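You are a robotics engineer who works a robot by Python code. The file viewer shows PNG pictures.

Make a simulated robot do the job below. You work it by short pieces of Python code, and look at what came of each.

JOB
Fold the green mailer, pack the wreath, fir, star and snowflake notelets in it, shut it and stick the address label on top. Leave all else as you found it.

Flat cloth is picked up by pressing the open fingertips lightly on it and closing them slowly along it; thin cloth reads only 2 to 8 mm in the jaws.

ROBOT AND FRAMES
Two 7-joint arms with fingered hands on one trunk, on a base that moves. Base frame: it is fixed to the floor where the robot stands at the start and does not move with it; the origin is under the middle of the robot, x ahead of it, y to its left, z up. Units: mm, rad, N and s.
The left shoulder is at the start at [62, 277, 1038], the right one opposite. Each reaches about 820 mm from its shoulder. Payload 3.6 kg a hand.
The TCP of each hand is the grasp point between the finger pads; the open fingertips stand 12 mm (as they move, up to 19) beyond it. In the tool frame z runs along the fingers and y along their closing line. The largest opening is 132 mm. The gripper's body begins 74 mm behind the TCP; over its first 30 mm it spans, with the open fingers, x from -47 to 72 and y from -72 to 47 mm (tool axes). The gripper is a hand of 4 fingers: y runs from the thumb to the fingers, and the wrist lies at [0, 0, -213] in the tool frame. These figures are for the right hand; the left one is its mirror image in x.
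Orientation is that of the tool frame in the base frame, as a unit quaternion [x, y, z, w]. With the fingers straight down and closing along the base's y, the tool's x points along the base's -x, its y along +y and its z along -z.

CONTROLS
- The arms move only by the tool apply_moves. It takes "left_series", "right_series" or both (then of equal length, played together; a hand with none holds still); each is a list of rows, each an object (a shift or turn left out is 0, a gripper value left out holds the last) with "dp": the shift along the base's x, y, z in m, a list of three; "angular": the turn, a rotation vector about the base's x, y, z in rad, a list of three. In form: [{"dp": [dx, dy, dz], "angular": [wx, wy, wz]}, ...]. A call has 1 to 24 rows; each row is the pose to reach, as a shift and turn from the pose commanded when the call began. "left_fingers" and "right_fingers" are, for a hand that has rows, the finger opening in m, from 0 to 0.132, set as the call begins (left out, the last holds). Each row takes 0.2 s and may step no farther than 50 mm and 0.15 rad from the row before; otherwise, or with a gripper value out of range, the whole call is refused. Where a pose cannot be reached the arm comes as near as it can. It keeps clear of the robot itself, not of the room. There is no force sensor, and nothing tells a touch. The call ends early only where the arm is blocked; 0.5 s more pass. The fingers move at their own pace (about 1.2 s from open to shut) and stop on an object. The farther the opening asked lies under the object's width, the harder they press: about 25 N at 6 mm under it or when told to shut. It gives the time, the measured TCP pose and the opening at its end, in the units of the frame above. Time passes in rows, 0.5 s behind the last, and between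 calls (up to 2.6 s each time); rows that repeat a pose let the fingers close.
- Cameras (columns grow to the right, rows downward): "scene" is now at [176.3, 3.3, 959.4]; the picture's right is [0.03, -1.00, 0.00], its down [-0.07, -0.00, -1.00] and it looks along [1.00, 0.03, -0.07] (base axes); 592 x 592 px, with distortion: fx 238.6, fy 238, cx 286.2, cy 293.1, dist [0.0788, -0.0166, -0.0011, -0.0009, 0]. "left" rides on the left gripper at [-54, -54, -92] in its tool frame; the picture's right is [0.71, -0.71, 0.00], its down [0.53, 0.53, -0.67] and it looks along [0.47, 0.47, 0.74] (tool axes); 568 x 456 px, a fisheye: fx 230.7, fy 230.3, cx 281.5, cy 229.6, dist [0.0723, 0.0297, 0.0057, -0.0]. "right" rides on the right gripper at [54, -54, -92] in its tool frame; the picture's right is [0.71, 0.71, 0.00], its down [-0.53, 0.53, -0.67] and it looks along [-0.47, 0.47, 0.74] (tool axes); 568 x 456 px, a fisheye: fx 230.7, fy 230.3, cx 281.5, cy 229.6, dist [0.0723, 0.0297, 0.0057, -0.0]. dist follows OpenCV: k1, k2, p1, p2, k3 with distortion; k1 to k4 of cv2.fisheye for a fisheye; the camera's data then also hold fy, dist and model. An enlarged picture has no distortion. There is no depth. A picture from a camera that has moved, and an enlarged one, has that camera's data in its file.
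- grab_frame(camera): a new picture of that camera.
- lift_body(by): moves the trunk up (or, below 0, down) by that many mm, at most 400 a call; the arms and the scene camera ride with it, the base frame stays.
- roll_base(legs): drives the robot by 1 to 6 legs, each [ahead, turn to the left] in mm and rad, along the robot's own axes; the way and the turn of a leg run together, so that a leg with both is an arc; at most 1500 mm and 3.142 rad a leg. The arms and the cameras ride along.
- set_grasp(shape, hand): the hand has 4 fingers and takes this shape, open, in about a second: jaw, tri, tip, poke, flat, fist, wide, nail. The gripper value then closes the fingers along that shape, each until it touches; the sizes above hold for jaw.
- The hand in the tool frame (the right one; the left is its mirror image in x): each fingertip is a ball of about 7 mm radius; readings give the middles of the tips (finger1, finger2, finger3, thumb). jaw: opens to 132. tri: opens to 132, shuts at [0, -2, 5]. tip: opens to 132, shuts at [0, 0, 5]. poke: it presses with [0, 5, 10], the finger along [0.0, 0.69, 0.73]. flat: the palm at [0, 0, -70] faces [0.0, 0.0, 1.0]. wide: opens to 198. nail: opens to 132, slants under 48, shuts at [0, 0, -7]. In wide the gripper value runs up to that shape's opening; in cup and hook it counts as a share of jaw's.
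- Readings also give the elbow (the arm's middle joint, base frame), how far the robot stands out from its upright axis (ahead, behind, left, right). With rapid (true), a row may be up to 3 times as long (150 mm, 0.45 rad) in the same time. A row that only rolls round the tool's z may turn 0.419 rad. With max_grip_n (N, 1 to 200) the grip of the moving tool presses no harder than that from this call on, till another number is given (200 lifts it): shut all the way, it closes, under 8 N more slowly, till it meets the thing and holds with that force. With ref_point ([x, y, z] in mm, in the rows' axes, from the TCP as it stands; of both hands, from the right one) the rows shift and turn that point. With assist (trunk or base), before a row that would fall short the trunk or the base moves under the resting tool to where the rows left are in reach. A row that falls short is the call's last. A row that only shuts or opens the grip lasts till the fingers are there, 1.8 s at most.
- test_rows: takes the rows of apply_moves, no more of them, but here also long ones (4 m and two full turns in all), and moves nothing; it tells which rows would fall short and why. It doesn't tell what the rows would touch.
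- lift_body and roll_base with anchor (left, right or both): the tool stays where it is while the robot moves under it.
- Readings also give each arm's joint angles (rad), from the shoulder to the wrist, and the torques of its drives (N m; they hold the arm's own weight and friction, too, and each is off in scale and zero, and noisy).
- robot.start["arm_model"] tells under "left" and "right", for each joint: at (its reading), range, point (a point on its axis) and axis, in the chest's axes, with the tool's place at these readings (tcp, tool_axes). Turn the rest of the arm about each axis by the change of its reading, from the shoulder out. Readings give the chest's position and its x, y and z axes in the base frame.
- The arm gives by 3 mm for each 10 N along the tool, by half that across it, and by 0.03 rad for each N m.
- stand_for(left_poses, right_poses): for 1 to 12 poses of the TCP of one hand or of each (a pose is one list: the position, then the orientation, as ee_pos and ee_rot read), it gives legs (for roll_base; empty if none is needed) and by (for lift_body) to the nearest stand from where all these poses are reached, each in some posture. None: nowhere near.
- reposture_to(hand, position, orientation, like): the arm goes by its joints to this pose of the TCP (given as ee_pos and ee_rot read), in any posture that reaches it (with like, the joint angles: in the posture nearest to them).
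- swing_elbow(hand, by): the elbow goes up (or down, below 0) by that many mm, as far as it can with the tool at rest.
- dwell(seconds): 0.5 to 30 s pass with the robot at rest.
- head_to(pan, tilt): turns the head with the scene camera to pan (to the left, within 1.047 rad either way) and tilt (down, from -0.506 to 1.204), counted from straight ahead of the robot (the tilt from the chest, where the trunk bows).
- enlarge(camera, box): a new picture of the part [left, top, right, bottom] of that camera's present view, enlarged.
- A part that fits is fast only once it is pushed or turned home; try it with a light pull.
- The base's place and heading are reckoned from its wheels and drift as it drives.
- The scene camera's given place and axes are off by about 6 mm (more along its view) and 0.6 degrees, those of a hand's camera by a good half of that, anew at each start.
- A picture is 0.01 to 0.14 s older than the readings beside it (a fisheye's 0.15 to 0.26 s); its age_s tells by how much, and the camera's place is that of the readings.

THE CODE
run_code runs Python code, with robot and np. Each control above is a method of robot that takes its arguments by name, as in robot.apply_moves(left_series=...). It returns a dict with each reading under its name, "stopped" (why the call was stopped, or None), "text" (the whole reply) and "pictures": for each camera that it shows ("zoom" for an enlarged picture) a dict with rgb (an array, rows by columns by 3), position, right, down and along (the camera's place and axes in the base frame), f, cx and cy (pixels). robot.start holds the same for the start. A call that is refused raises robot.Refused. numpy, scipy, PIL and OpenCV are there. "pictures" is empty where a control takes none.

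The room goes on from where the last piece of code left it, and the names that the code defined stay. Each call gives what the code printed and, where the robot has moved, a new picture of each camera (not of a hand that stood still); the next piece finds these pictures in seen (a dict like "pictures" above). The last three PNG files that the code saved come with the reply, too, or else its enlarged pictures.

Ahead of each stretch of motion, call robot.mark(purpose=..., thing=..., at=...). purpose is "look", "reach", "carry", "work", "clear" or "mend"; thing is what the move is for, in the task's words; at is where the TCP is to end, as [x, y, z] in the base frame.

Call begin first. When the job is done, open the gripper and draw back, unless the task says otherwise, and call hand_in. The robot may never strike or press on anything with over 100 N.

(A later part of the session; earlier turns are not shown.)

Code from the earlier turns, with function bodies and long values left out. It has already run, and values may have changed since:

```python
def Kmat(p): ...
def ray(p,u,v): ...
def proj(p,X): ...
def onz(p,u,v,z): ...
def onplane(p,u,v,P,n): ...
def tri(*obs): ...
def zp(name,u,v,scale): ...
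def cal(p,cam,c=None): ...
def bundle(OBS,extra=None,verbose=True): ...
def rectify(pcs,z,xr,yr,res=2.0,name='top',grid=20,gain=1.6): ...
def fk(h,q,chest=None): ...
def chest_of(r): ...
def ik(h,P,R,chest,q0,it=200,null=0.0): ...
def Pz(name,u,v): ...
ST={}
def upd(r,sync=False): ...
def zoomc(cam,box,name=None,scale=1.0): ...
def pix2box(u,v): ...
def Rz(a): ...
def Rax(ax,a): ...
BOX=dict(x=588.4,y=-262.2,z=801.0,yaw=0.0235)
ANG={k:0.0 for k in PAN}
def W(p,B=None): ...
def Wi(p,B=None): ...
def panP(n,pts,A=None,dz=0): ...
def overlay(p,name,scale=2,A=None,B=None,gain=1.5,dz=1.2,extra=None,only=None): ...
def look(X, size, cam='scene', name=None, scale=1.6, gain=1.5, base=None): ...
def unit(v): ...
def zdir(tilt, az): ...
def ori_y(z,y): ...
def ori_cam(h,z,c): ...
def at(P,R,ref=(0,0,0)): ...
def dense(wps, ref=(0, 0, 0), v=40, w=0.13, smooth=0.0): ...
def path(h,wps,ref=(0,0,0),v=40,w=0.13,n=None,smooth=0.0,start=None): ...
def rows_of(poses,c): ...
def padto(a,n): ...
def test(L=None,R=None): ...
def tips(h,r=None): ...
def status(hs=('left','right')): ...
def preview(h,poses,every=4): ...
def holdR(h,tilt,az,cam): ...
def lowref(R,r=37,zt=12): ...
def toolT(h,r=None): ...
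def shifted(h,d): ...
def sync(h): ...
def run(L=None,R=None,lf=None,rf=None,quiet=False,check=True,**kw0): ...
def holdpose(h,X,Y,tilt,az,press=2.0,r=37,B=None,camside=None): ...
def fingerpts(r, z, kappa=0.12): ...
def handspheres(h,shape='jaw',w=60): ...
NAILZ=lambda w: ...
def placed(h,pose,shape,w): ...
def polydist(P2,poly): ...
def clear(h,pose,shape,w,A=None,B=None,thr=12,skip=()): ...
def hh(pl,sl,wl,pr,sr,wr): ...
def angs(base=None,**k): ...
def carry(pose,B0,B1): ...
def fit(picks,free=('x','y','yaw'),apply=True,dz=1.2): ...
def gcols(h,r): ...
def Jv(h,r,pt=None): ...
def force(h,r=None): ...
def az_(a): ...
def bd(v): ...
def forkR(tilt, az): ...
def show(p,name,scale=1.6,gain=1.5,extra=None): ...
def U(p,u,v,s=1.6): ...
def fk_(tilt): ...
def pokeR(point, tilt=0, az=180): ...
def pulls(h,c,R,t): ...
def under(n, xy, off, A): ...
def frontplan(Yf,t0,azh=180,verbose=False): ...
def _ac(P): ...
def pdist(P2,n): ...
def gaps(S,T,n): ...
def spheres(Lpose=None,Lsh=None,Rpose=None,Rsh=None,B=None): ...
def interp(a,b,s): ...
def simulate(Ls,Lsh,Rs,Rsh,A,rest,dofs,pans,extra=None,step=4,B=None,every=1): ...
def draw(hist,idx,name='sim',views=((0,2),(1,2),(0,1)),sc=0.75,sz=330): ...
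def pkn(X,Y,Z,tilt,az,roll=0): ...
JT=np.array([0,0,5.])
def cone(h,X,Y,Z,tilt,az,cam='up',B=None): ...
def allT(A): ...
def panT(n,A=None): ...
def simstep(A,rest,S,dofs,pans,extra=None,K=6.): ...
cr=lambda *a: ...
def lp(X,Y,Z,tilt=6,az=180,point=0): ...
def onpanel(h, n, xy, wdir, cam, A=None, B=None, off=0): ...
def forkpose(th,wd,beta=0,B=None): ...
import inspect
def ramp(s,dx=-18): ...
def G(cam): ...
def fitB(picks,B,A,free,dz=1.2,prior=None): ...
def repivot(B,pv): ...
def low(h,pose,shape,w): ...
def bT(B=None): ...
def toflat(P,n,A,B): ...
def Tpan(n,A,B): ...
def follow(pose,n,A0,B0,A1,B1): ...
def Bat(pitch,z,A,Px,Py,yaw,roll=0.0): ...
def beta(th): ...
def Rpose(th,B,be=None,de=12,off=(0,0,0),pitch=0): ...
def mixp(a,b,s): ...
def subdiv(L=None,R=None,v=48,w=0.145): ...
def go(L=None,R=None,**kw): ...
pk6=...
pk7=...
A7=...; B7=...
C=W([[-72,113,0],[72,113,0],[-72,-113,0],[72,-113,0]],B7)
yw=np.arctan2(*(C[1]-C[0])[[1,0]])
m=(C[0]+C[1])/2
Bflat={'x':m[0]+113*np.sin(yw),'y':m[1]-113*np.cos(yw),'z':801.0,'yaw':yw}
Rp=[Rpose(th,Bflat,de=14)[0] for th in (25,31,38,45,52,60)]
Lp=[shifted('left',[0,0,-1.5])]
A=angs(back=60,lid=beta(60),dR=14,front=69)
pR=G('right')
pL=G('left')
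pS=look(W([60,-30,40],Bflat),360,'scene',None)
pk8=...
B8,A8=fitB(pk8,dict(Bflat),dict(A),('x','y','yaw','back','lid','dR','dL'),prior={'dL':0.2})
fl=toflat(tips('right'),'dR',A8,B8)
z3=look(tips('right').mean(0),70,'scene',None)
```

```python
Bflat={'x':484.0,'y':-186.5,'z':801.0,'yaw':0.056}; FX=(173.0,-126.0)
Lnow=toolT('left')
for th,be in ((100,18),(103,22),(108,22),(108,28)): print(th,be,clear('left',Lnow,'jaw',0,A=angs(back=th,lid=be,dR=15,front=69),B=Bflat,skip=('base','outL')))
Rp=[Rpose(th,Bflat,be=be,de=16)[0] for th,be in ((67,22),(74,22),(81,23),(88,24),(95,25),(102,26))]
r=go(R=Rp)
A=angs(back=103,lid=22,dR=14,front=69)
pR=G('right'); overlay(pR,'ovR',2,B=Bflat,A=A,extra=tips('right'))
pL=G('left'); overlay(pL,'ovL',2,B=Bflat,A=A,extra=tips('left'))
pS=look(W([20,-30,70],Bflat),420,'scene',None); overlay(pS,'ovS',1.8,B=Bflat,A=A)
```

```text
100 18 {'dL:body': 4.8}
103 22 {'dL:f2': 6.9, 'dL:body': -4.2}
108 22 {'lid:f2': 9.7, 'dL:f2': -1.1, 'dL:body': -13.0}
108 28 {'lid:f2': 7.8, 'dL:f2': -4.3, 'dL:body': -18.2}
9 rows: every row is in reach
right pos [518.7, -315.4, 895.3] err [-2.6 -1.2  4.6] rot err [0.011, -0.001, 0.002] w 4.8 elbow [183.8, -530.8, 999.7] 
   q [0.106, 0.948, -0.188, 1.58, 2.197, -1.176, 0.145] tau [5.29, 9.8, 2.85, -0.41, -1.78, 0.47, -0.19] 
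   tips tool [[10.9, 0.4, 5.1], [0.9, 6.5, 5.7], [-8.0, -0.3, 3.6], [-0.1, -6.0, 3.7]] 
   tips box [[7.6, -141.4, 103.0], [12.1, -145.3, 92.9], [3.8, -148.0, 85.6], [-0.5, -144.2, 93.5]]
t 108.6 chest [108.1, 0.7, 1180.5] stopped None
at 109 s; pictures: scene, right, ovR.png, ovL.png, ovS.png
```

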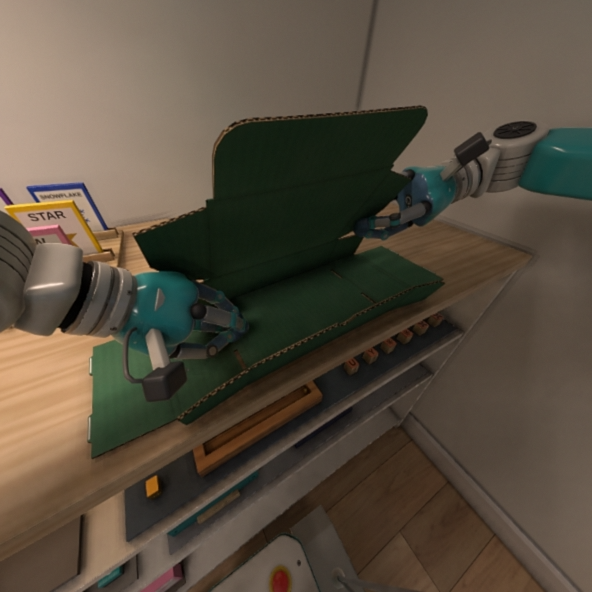

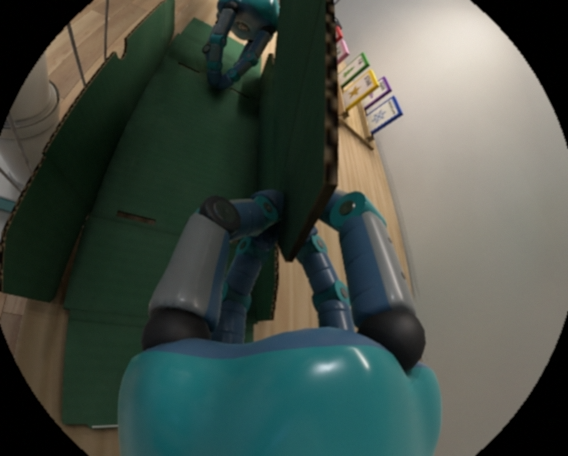

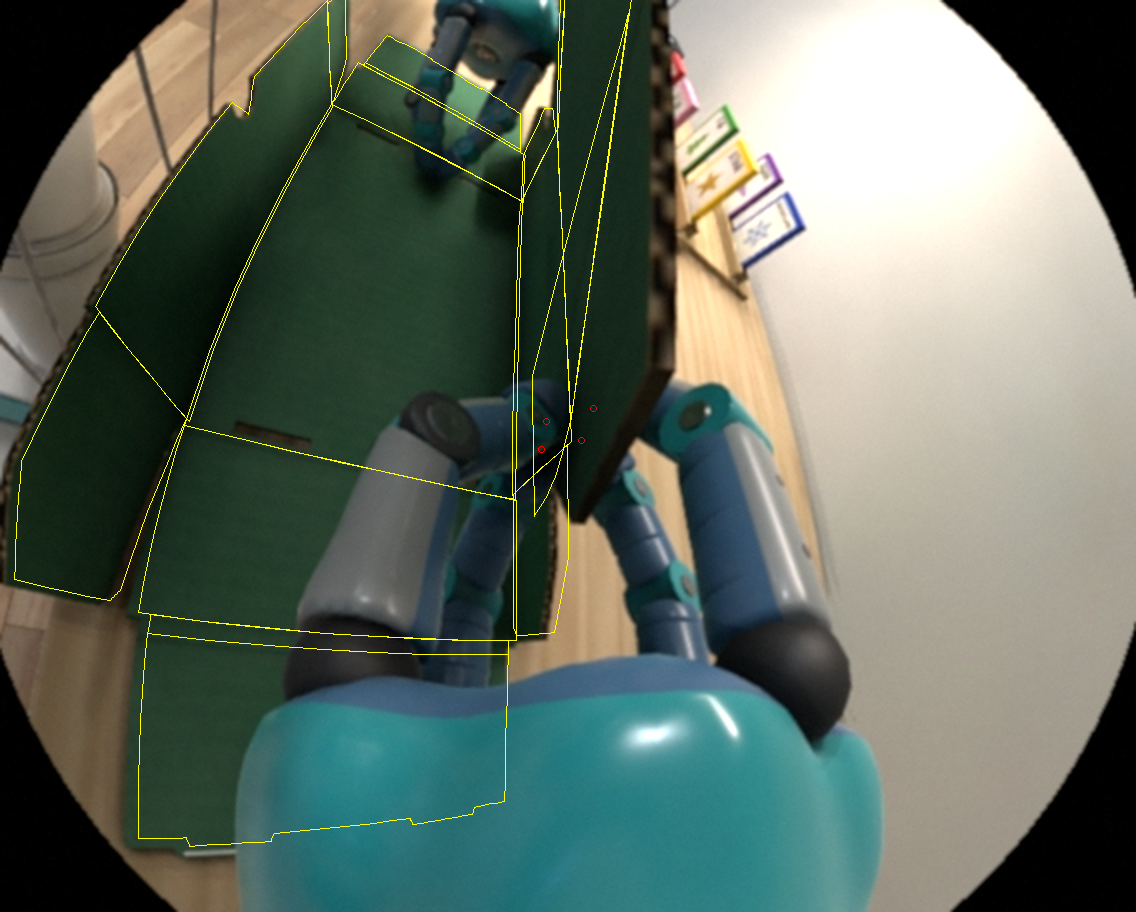

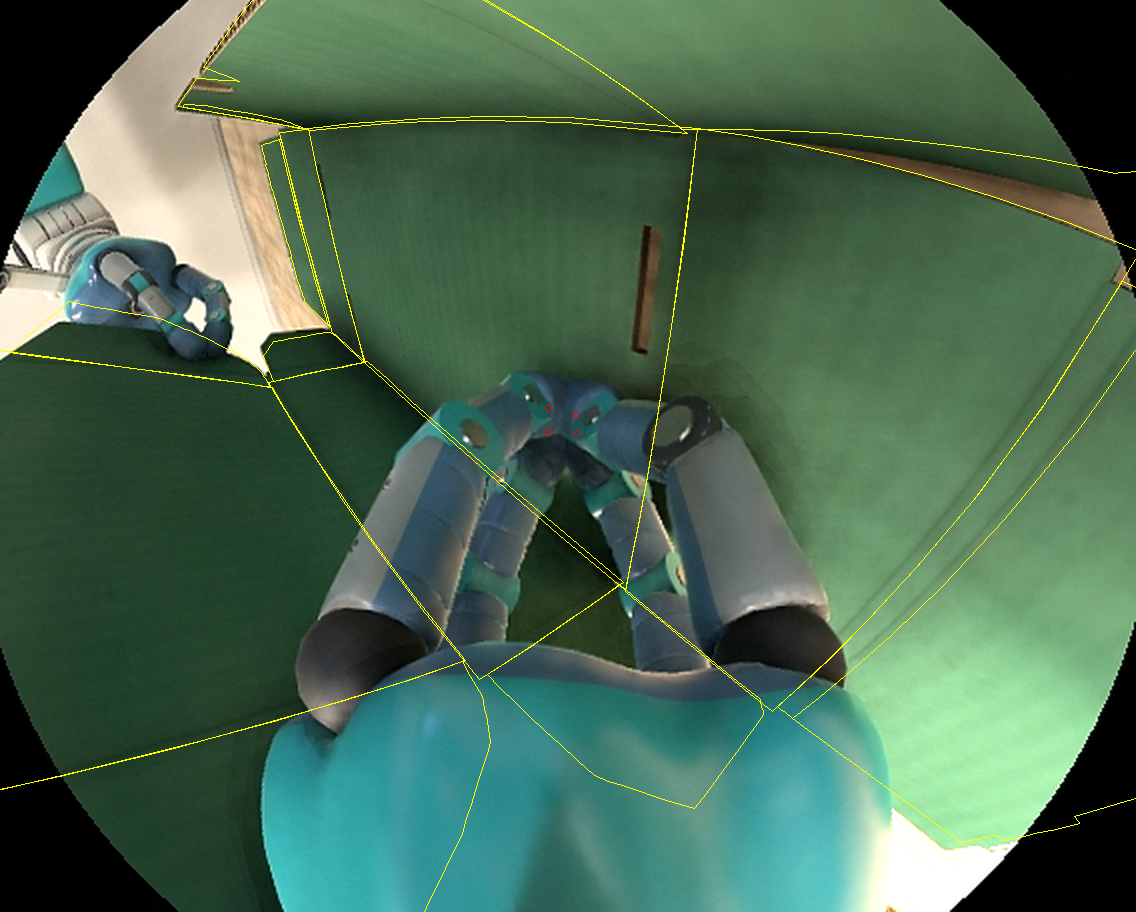

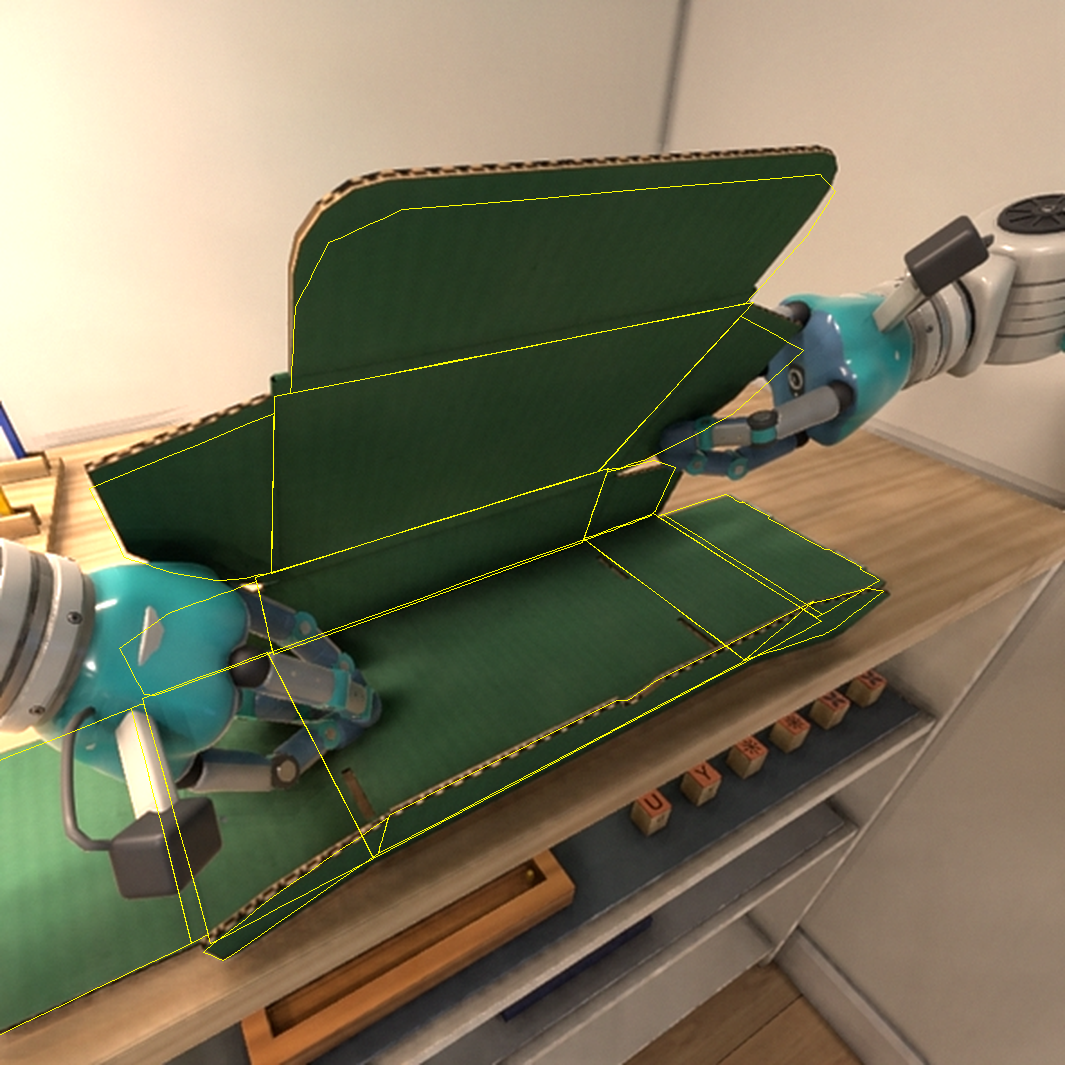

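```python
Lc=ST['cmd_left']; print(Wi(Lc[0]+Lc[1]@JT,Bflat))
Rk=Lc[1]
def LK(X,Y,Z): return at(W([X,Y,Z],Bflat),Rk,JT)
Lp=[LK(0,92,8),LK(0,94,15),LK(-8,118,16),LK(-16,146,16),LK(-20,166,15),LK(-20,168,8),LK(-20,168,1.5)]
for th,be in ((107,28),(125,22),(142,22),(142,32)): print(th,be,clear('left',LK(-20,168,11.5),'jaw',0,A=angs(back=th,lid=be,dR=15,front=69),B=Bflat,skip=('base','outL','inL','spL')))
robot.mark(purpose='reach',thing='left flap of the green mailer, to hold it down',at=[float(x) for x in Lp[-1][0].round()])
r=go(L=Lp)
A=angs(back=103,lid=28,dR=14,front=69)
pR=G('right'); overlay(pR,'ovR',2,B=Bflat,A=A,extra=tips('right'))
pL=G('left'); overlay(pL,'ovL',2,B=Bflat,A=A,extra=tips('left'))
pS=look(W([20,-30,70],Bflat),420,'scene',None); overlay(pS,'ovS',1.8,B=Bflat,A=A)
status(['right'])
```

```text
[ 0.7 94.1 -0.5]
107 28 {}
125 22 {}
142 22 {'dL:f1': 9.2}
142 32 {'dL:f1': 6.2}
7 rows: every row is in reach
left pos [455.4, -17.1, 816.1] err [ 1.  -0.8 10.1] rot err [-0.008, -0.005, -0.0] w 0.0 elbow [417.2, 399.1, 1087.8] 
   q [1.138, 0.654, -1.665, 1.874, -2.194, 0.36, -2.182] tau [7.76, 3.64, -2.49, -1.28, 0.1, 1.8, 0.05] 
   tips tool [[-6.2, -0.5, 5.4], [-0.3, 5.6, 5.9], [5.3, 0.0, 5.2], [0.5, -4.0, 5.1]] 
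   tips box [[-65.4, 141.6, 14.3], [-56.9, 141.8, 14.1], [-57.3, 147.8, 8.8], [-63.5, 147.0, 9.3]]
t 110.5 chest [108.4, 0.7, 1181.6] stopped None
right pos [518.8, -315.5, 895.0] err [-2.5 -1.3  4.3] rot err [0.007, -0.002, -0.0] w 4.1 elbow [184.1, -531.7, 1000.5] 
   q [0.105, 0.948, -0.192, 1.583, 2.192, -1.173, 0.145] tau [6.32, 9.96, 4.69, -0.08, -0.87, 0.39, -0.17] 
   tips tool [[9.3, -0.4, 5.1], [0.9, 6.5, 5.7], [-8.0, -0.3, 3.6], [-0.2, -5.2, 4.4]] 
   tips box [[6.7, -141.7, 101.2], [12.2, -145.4, 92.6], [3.9, -148.2, 85.3], [0.5, -143.9, 92.8]]
t 110.5 chest [108.4, 0.7, 1181.6] stopped None
at 110 s; pictures: scene, left, ovR.png, ovL.png, ovS.png
```

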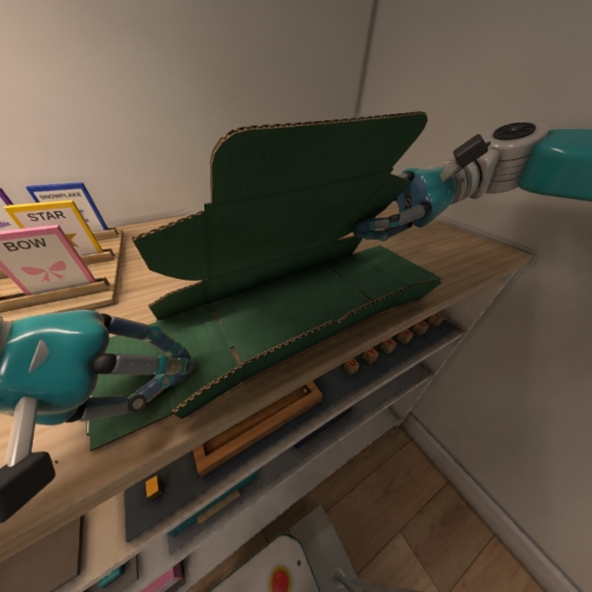

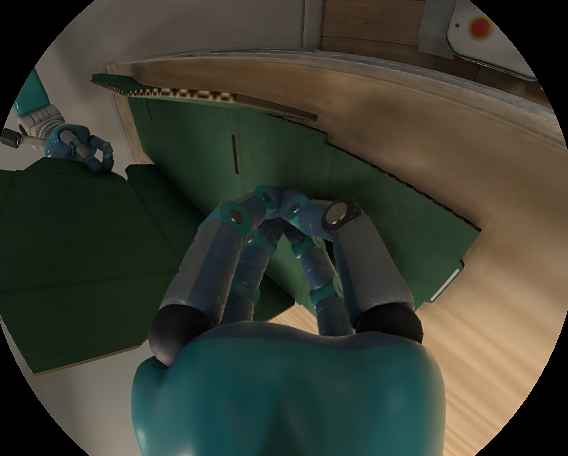

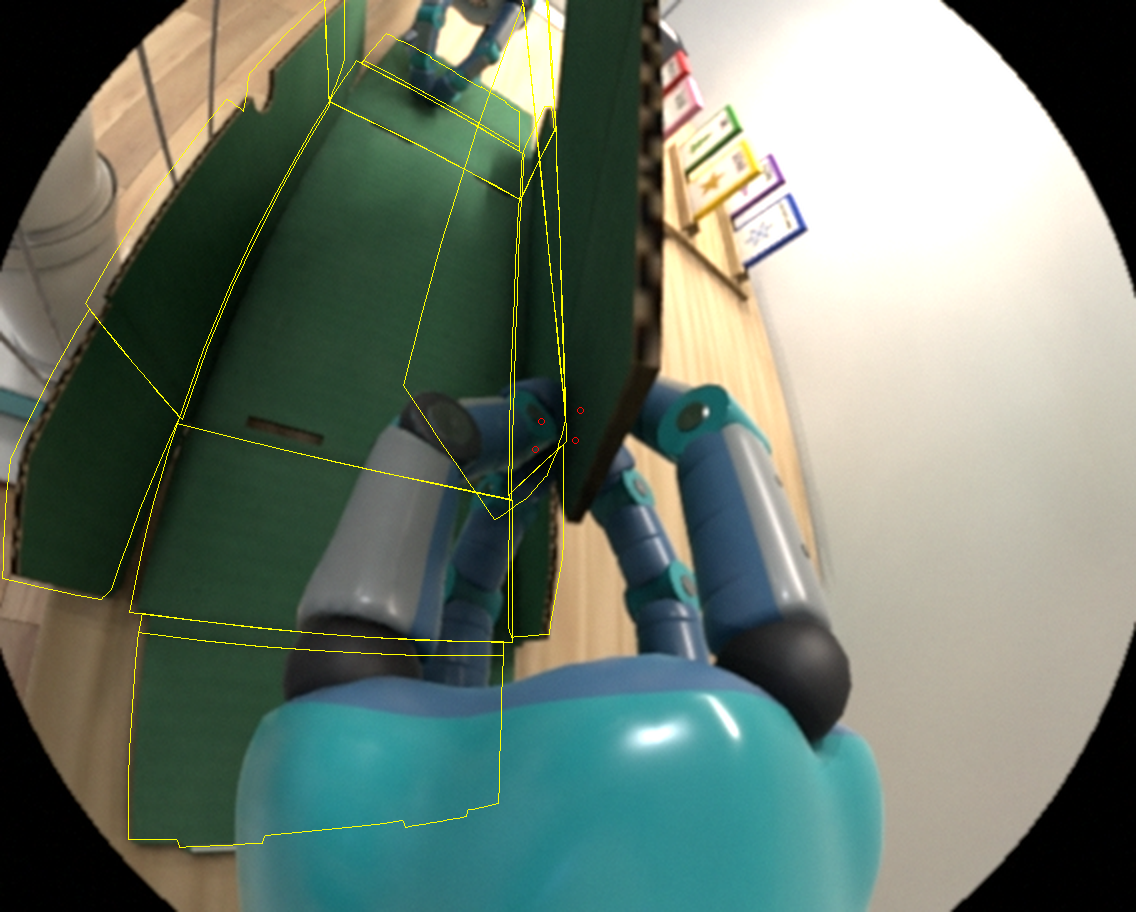

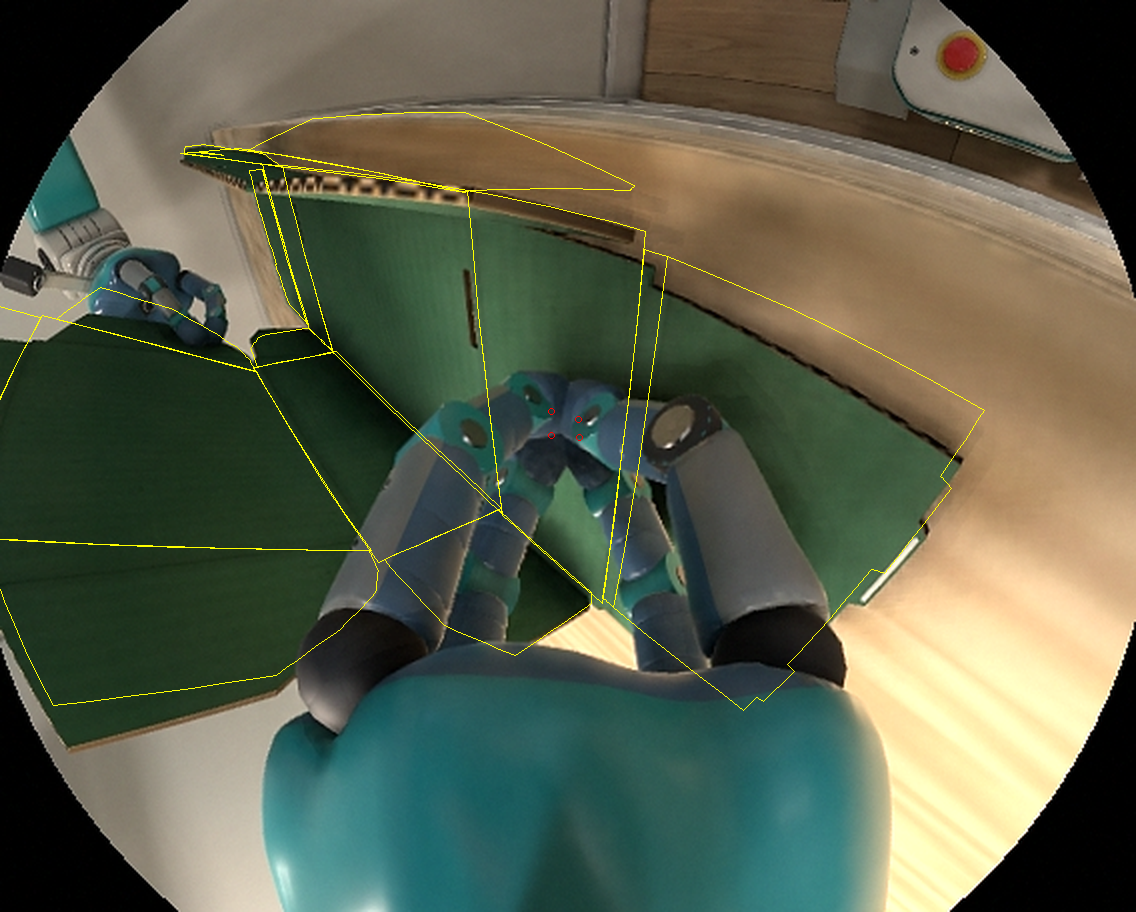

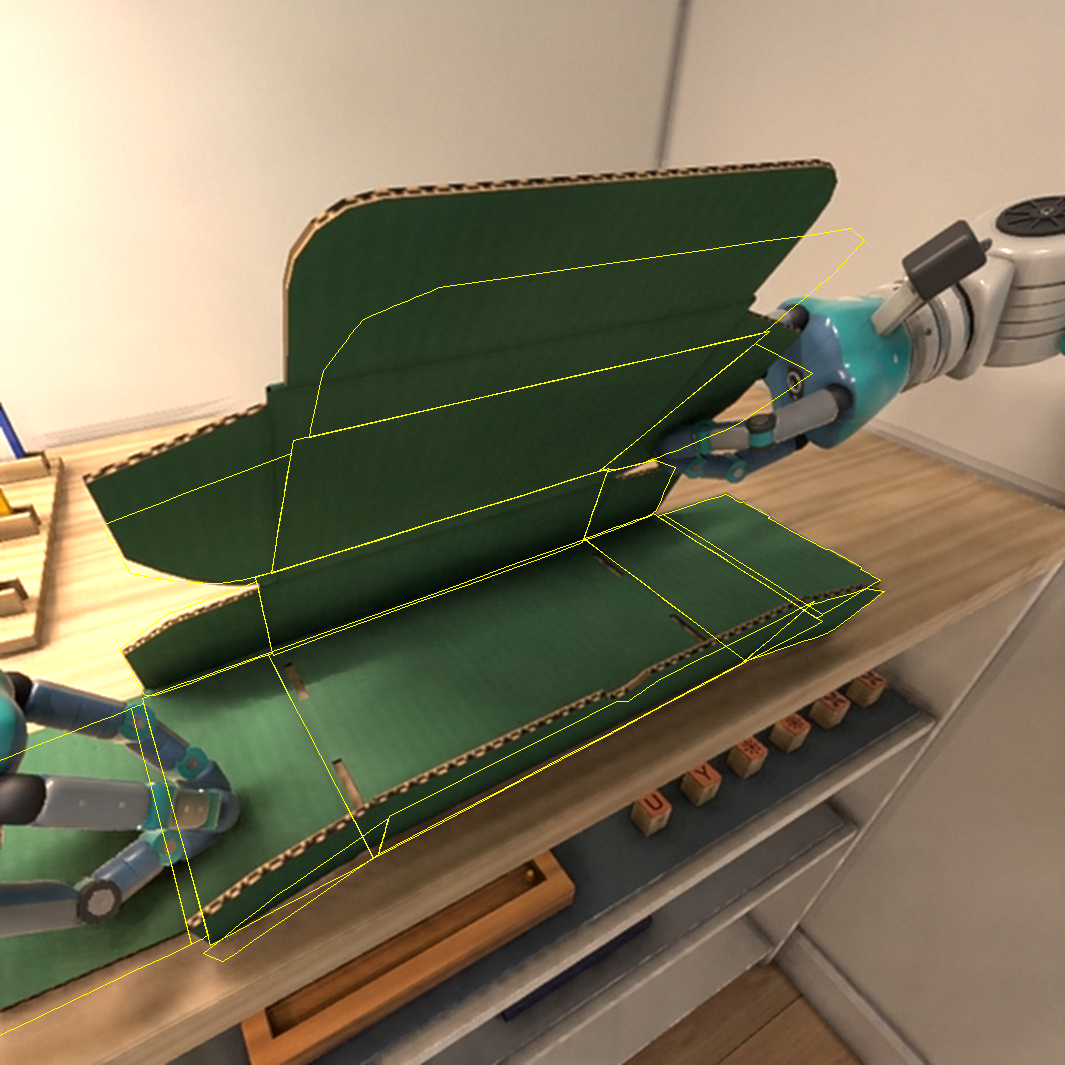

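```python
pk9=[(pS,727,495,1.8,'inR',(65,-247.7)),(pS,289,662,1.8,'base',(52,107)),(pS,304,699,1.8,'base',(23,107)),(pS,338,759,1.8,'base',(-23,107)),(pS,596,556,1.8,'base',(52,-107)),
     (pS,268,385,1.8,'lid',(276,102.8),0),(pS,756,296,1.8,'lid',(276,-102.8),0),(pS,84,481,1.8,'dL',(249.5,158)),(pS,122,651,1.8,'ebL',(118.4,177),0),(pS,259,587,1.8,'back',(136,110.5),0),(pS,188,925,1.8,'efL',(-118.4,177),0),
     (pS,617,692,1.8,'front',(-125,0),0),
     (pL,962,461,2,'inL',(-65,247.7)),(pL,653,284,2,'outL',(-68,179)),(pL,467,270,2,'base',(-52,107)),(pL,475,347,2,'base',(-23,107)),(pL,69,746,2,'dL',(249.5,158)),
     (pR,248,421,2,'base',(-52,-107)),(pR,323,440,2,'base',(-23,-107)),(pR,137,844,2,'inR',(-65,-247.7)),(pR,263,110,2,'front',(-125,0),0),(pR,574,520,2,'dR',(198,-158),0),(pR,648,368,2,'dR',(248,-158),0)]
B9,A9=fitB(pk9,dict(Bflat),dict(A),('x','y','yaw','back','lid','dR','dL','front','ebL','efL'),prior={'dL':0.2,'ebL':0.2,'efL':0.1})
fl=toflat(tips('right'),'dR',A9,B9); print(fl,fl.mean(0))
overlay(pR,'ovR',2,B=B9,A=A9,extra=tips('right')); overlay(pS,'ovS',1.8,B=B9,A=A9)
```

```text
{'x': 488.9, 'y': -186.0, 'yaw': 0.0396, 'back': 113.0, 'lid': 8.4, 'dR': -0.5, 'dL': -1.5, 'front': 72.2, 'ebL': 0.2, 'efL': -5.9} res mm [1.4 1.4 0.9 1.1 2.5 0.6 1.  0.1 0.1 0.6 0.1 0.8 0.5 1.7 0.2 0.3 0.7 1.5 2.3 3.  1.9 0.8 1.8]
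[[ 182.4 -123.2   -4.8]
 [ 172.2 -127.1   -4.8]
 [ 170.5 -129.4    6.2]
 [ 178.5 -125.     5. ]] [ 175.9 -126.2    0.4]
at 110 s; pictures: ovR.png, ovS.png
```

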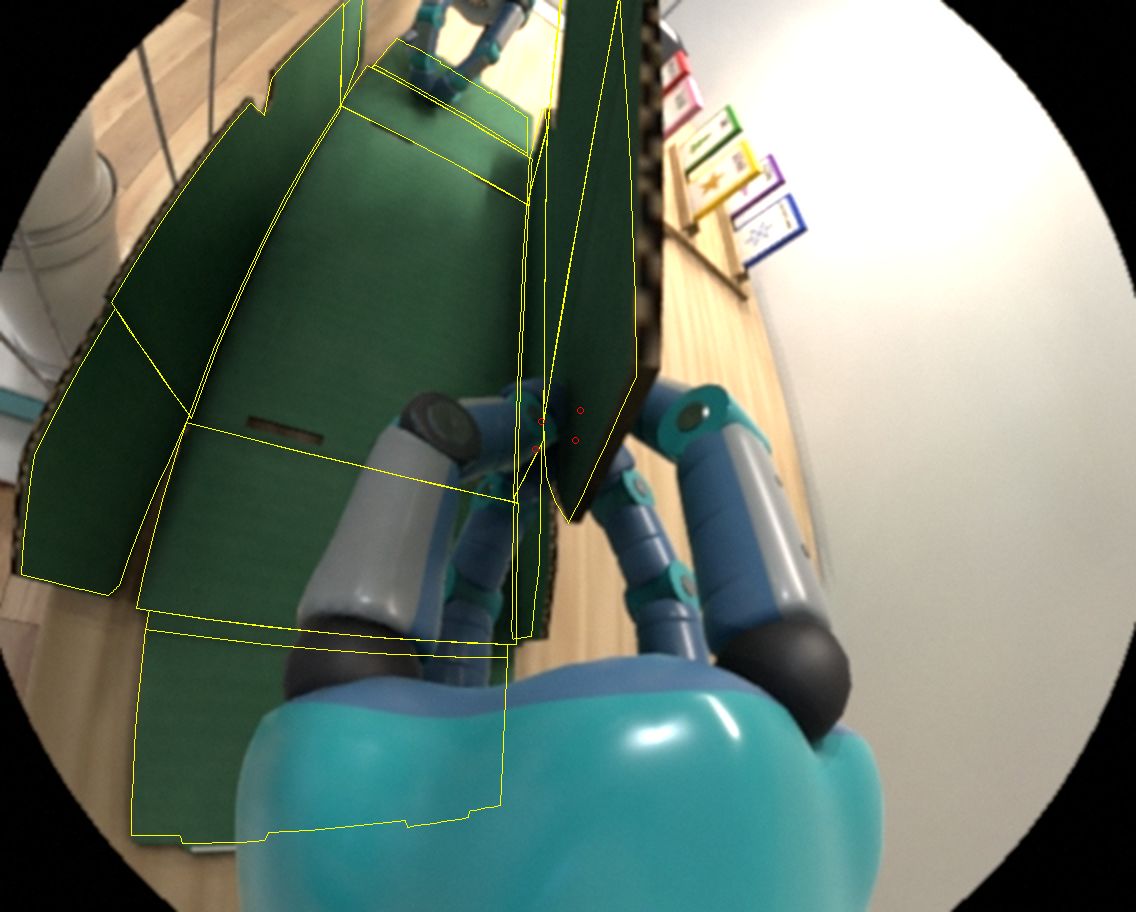

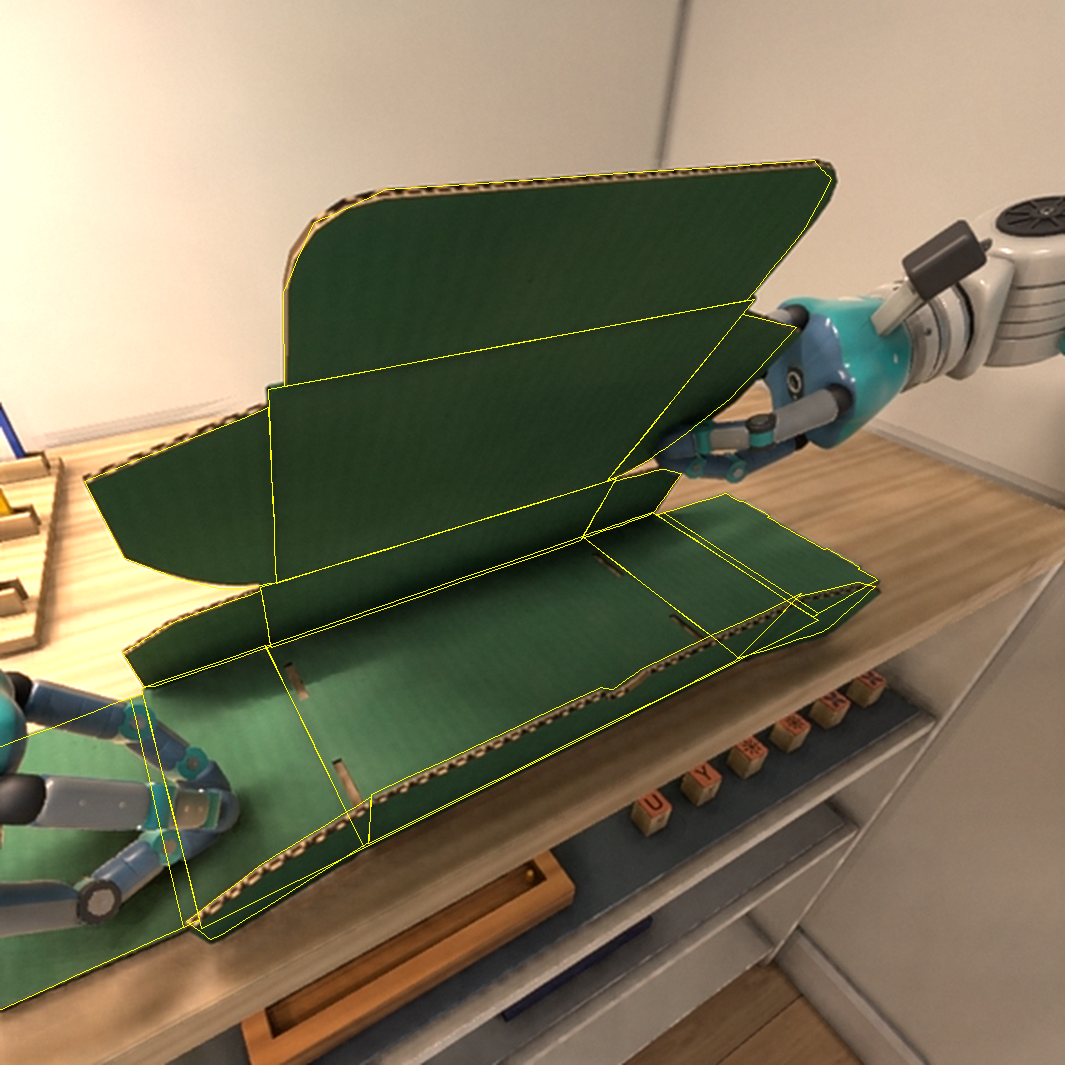

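```python
BOX.update({k:B9[k] for k in ('x','y','yaw')}); ANG.update(front=71.0,efL=-5.0,efR=-5.0); FX=(175.7,-126.2)
Rp=[Rpose(th,BOX,be=be,de=3)[0] for th,be in ((117,12),(124,12),(131,12),(137,12),(141,12),(143,12),(143,12))]
print(ST['cmd_right'][0].round(1),[q[0].round(1).tolist() for q in Rp],low('right',Rp[-1],'jaw',6))
robot.mark(purpose='work',thing='back wall of the green mailer',at=[float(x) for x in Rp[-1][0].round()])
r=go(R=Rp)
A=angs(back=142,lid=12,dR=3)
pR=G('right'); overlay(pR,'ovR',2,A=A,extra=tips('right'))
pL=G('left'); overlay(pL,'ovL',2,A=A,extra=tips('left'))
pS=look(W([0,-30,70]),440,'scene',None); overlay(pS,'ovS',1.8,A=A)
```

```text
[ 521.3 -314.2  890.7] [[510.0, -316.0, 889.9], [499.7, -316.4, 882.6], [490.4, -316.7, 874.0], [483.4, -317.0, 865.9], [479.2, -317.2, 860.0], [477.2, -317.3, 857.0], [477.2, -317.3, 857.0]] (25.2, 'f3')
7 rows: every row is in reach
right pos [477.5, -317.0, 862.3] err [0.3 0.3 5.3] rot err [0.016, -0.02, -0.003] w 3.2 elbow [136.5, -515.4, 975.2] 
   q [-0.061, 0.848, -0.086, 1.625, 2.135, -1.201, -0.449] tau [-0.67, 10.11, 1.69, -0.59, -2.37, -0.88, -0.04] 
   tips tool [[9.3, -0.4, 5.1], [0.0, 8.2, 5.1], [-8.9, -0.6, 4.0], [0.0, -7.2, 4.9]] 
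   tips box [[-18.5, -122.2, 67.7], [-7.7, -127.1, 63.2], [-13.0, -130.1, 52.2], [-21.6, -124.8, 56.9]]
t 112.4 chest [108.9, 1.1, 1181.8] stopped None
at 112 s; pictures: scene, right, ovR.png, ovL.png, ovS.png
```

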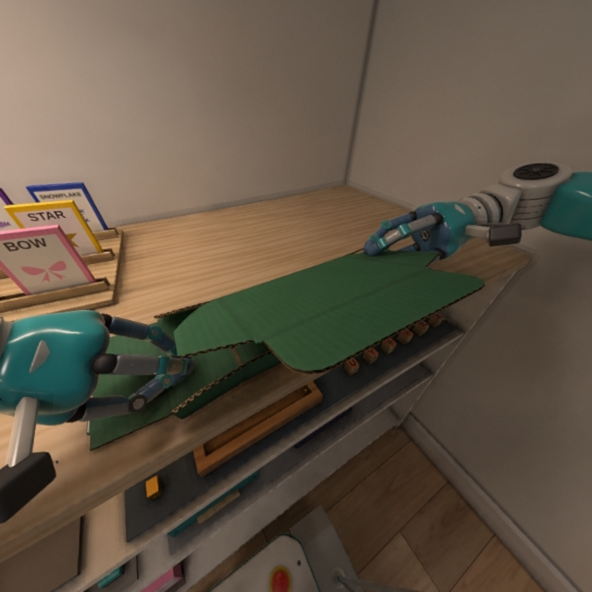

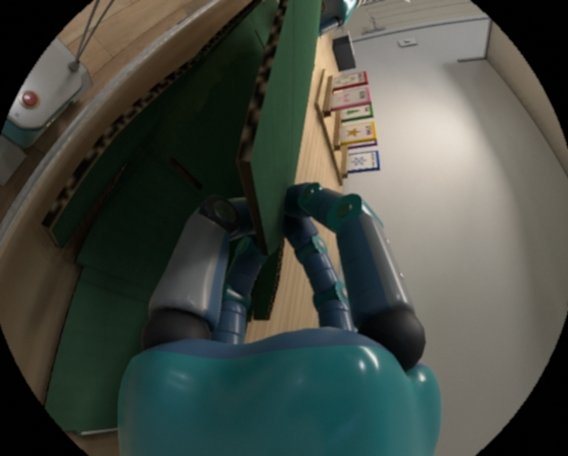

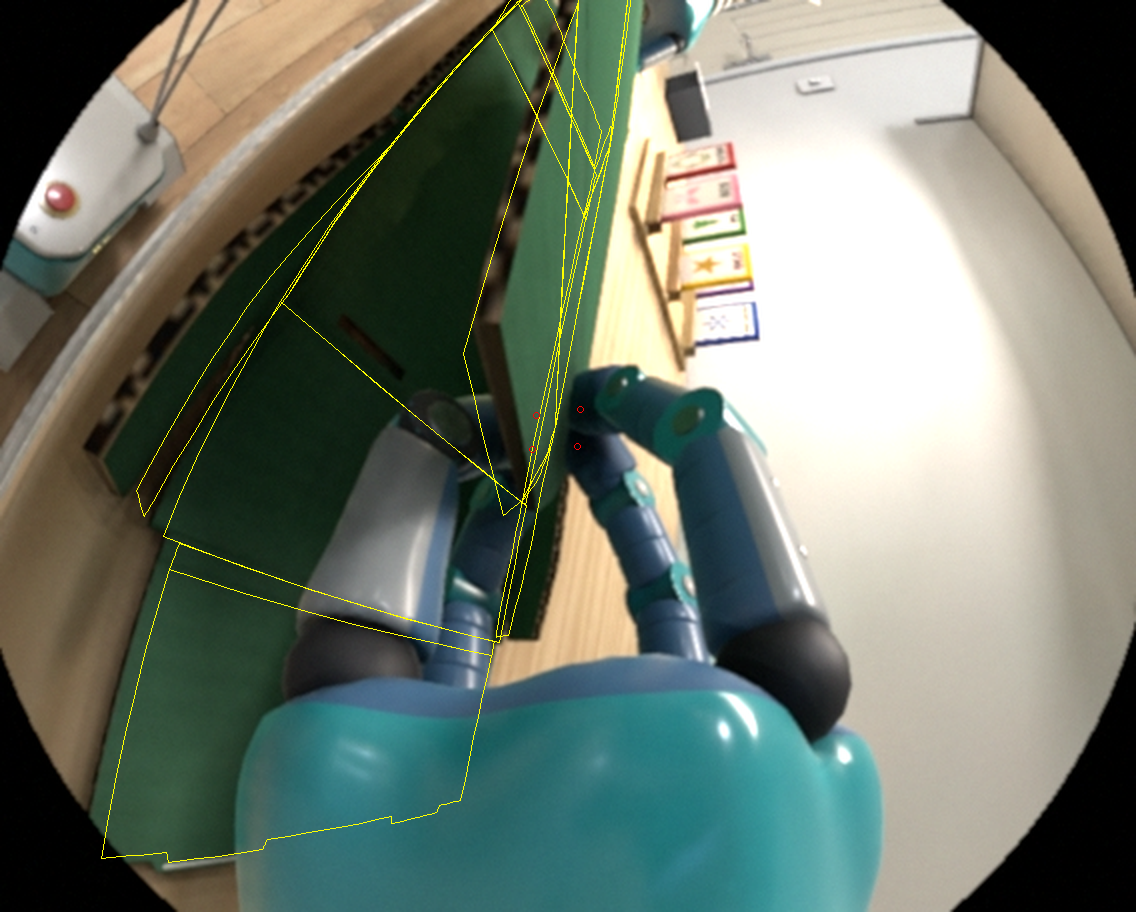

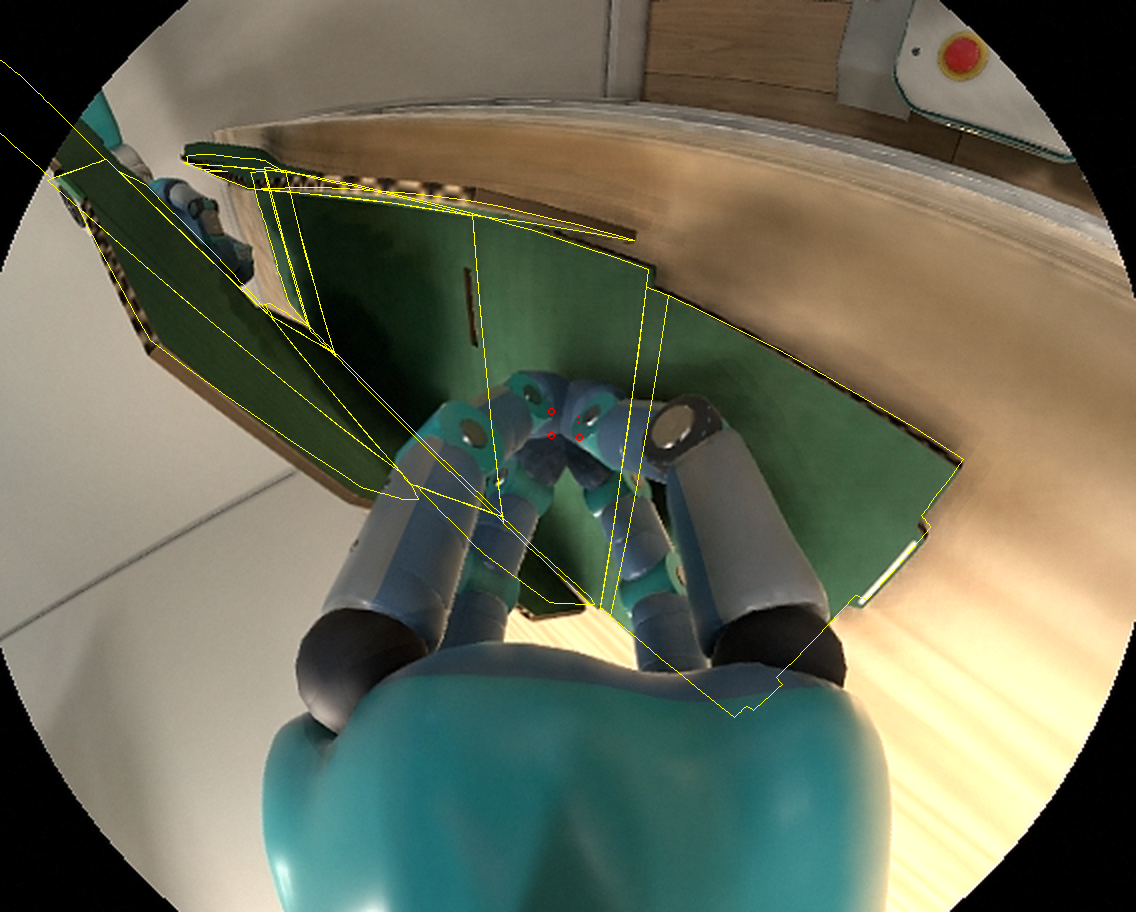

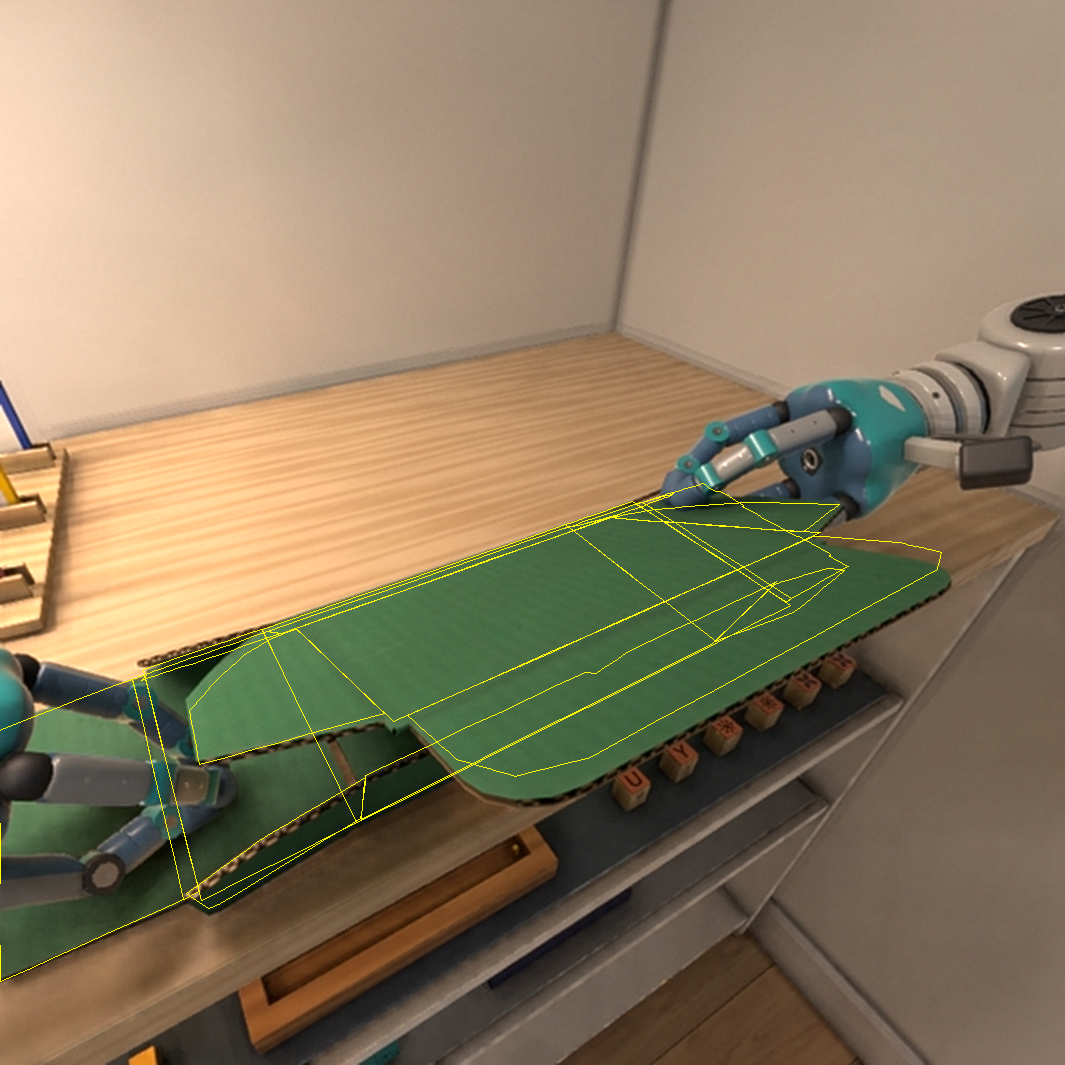

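```python
pk10=[(pS,199,764,1.8,'dL',(249.5,158),-1.2),(pS,189,708,1.8,'dL',(198,158),-1.2),(pS,394,727,1.8,'lid',(276,102.8),-1.2),(pS,139,664,1.8,'ebL',(118.4,177),0),(pS,835,505,1.8,'dR',(248,-158),-1.2),(pS,188,894,1.8,'efL',(-118.4,177),0),
     (pL,962,461,2,'inL',(-65,247.7)),(pL,653,284,2,'outL',(-68,179)),(pL,467,268,2,'base',(-52,107)),(pL,475,346,2,'base',(-23,107)),(pL,150,351,2,'dL',(249.5,158),0),(pL,532,617,2,'ebL',(118.4,177),0),
     (pR,341,318,2,'base',(-52,-107)),(pR,402,377,2,'base',(-23,-107)),(pR,490,318,2,'dR',(248,-158),0),(pR,525,510,2,'dR',(198,-158),0),(pR,90,452,2,'efR',(-118.4,-177),0),(pR,538,638,2,'ebR',(118.4,-177),0)]
B10,A10=fitB(pk10,dict(BOX),dict(A),('x','y','yaw','back','lid','dR','dL','front','ebL','ebR','efR'),prior={'dL':0.2,'ebL':0.2,'ebR':0.2,'efR':0.1})
fl=toflat(tips('right'),'dR',A10,B10); print(fl.mean(0))
overlay(pR,'ovR',2,B=B10,A=A10,extra=tips('right'))
z3=look(W([60,140,20]),90,'scene',None); show(z3,'z3',1.6,gain=2)
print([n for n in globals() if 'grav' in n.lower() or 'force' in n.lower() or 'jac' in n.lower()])
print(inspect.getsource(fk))
```

```text
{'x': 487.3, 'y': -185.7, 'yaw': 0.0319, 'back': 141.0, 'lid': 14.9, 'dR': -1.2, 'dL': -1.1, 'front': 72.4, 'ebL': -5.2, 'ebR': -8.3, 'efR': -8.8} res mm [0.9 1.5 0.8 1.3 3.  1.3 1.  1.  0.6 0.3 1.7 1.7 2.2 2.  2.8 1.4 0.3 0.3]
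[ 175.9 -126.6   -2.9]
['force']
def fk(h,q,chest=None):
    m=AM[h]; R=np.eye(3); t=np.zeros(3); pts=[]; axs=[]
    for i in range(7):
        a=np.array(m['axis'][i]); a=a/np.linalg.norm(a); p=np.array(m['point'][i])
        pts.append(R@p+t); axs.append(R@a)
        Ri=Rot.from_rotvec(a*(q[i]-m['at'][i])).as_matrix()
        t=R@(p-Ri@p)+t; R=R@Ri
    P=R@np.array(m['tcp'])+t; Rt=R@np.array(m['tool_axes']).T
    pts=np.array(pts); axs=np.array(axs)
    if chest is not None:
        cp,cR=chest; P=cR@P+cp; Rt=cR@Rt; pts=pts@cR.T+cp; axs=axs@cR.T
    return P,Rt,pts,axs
at 112 s; pictures: ovR.png, z3.png
```

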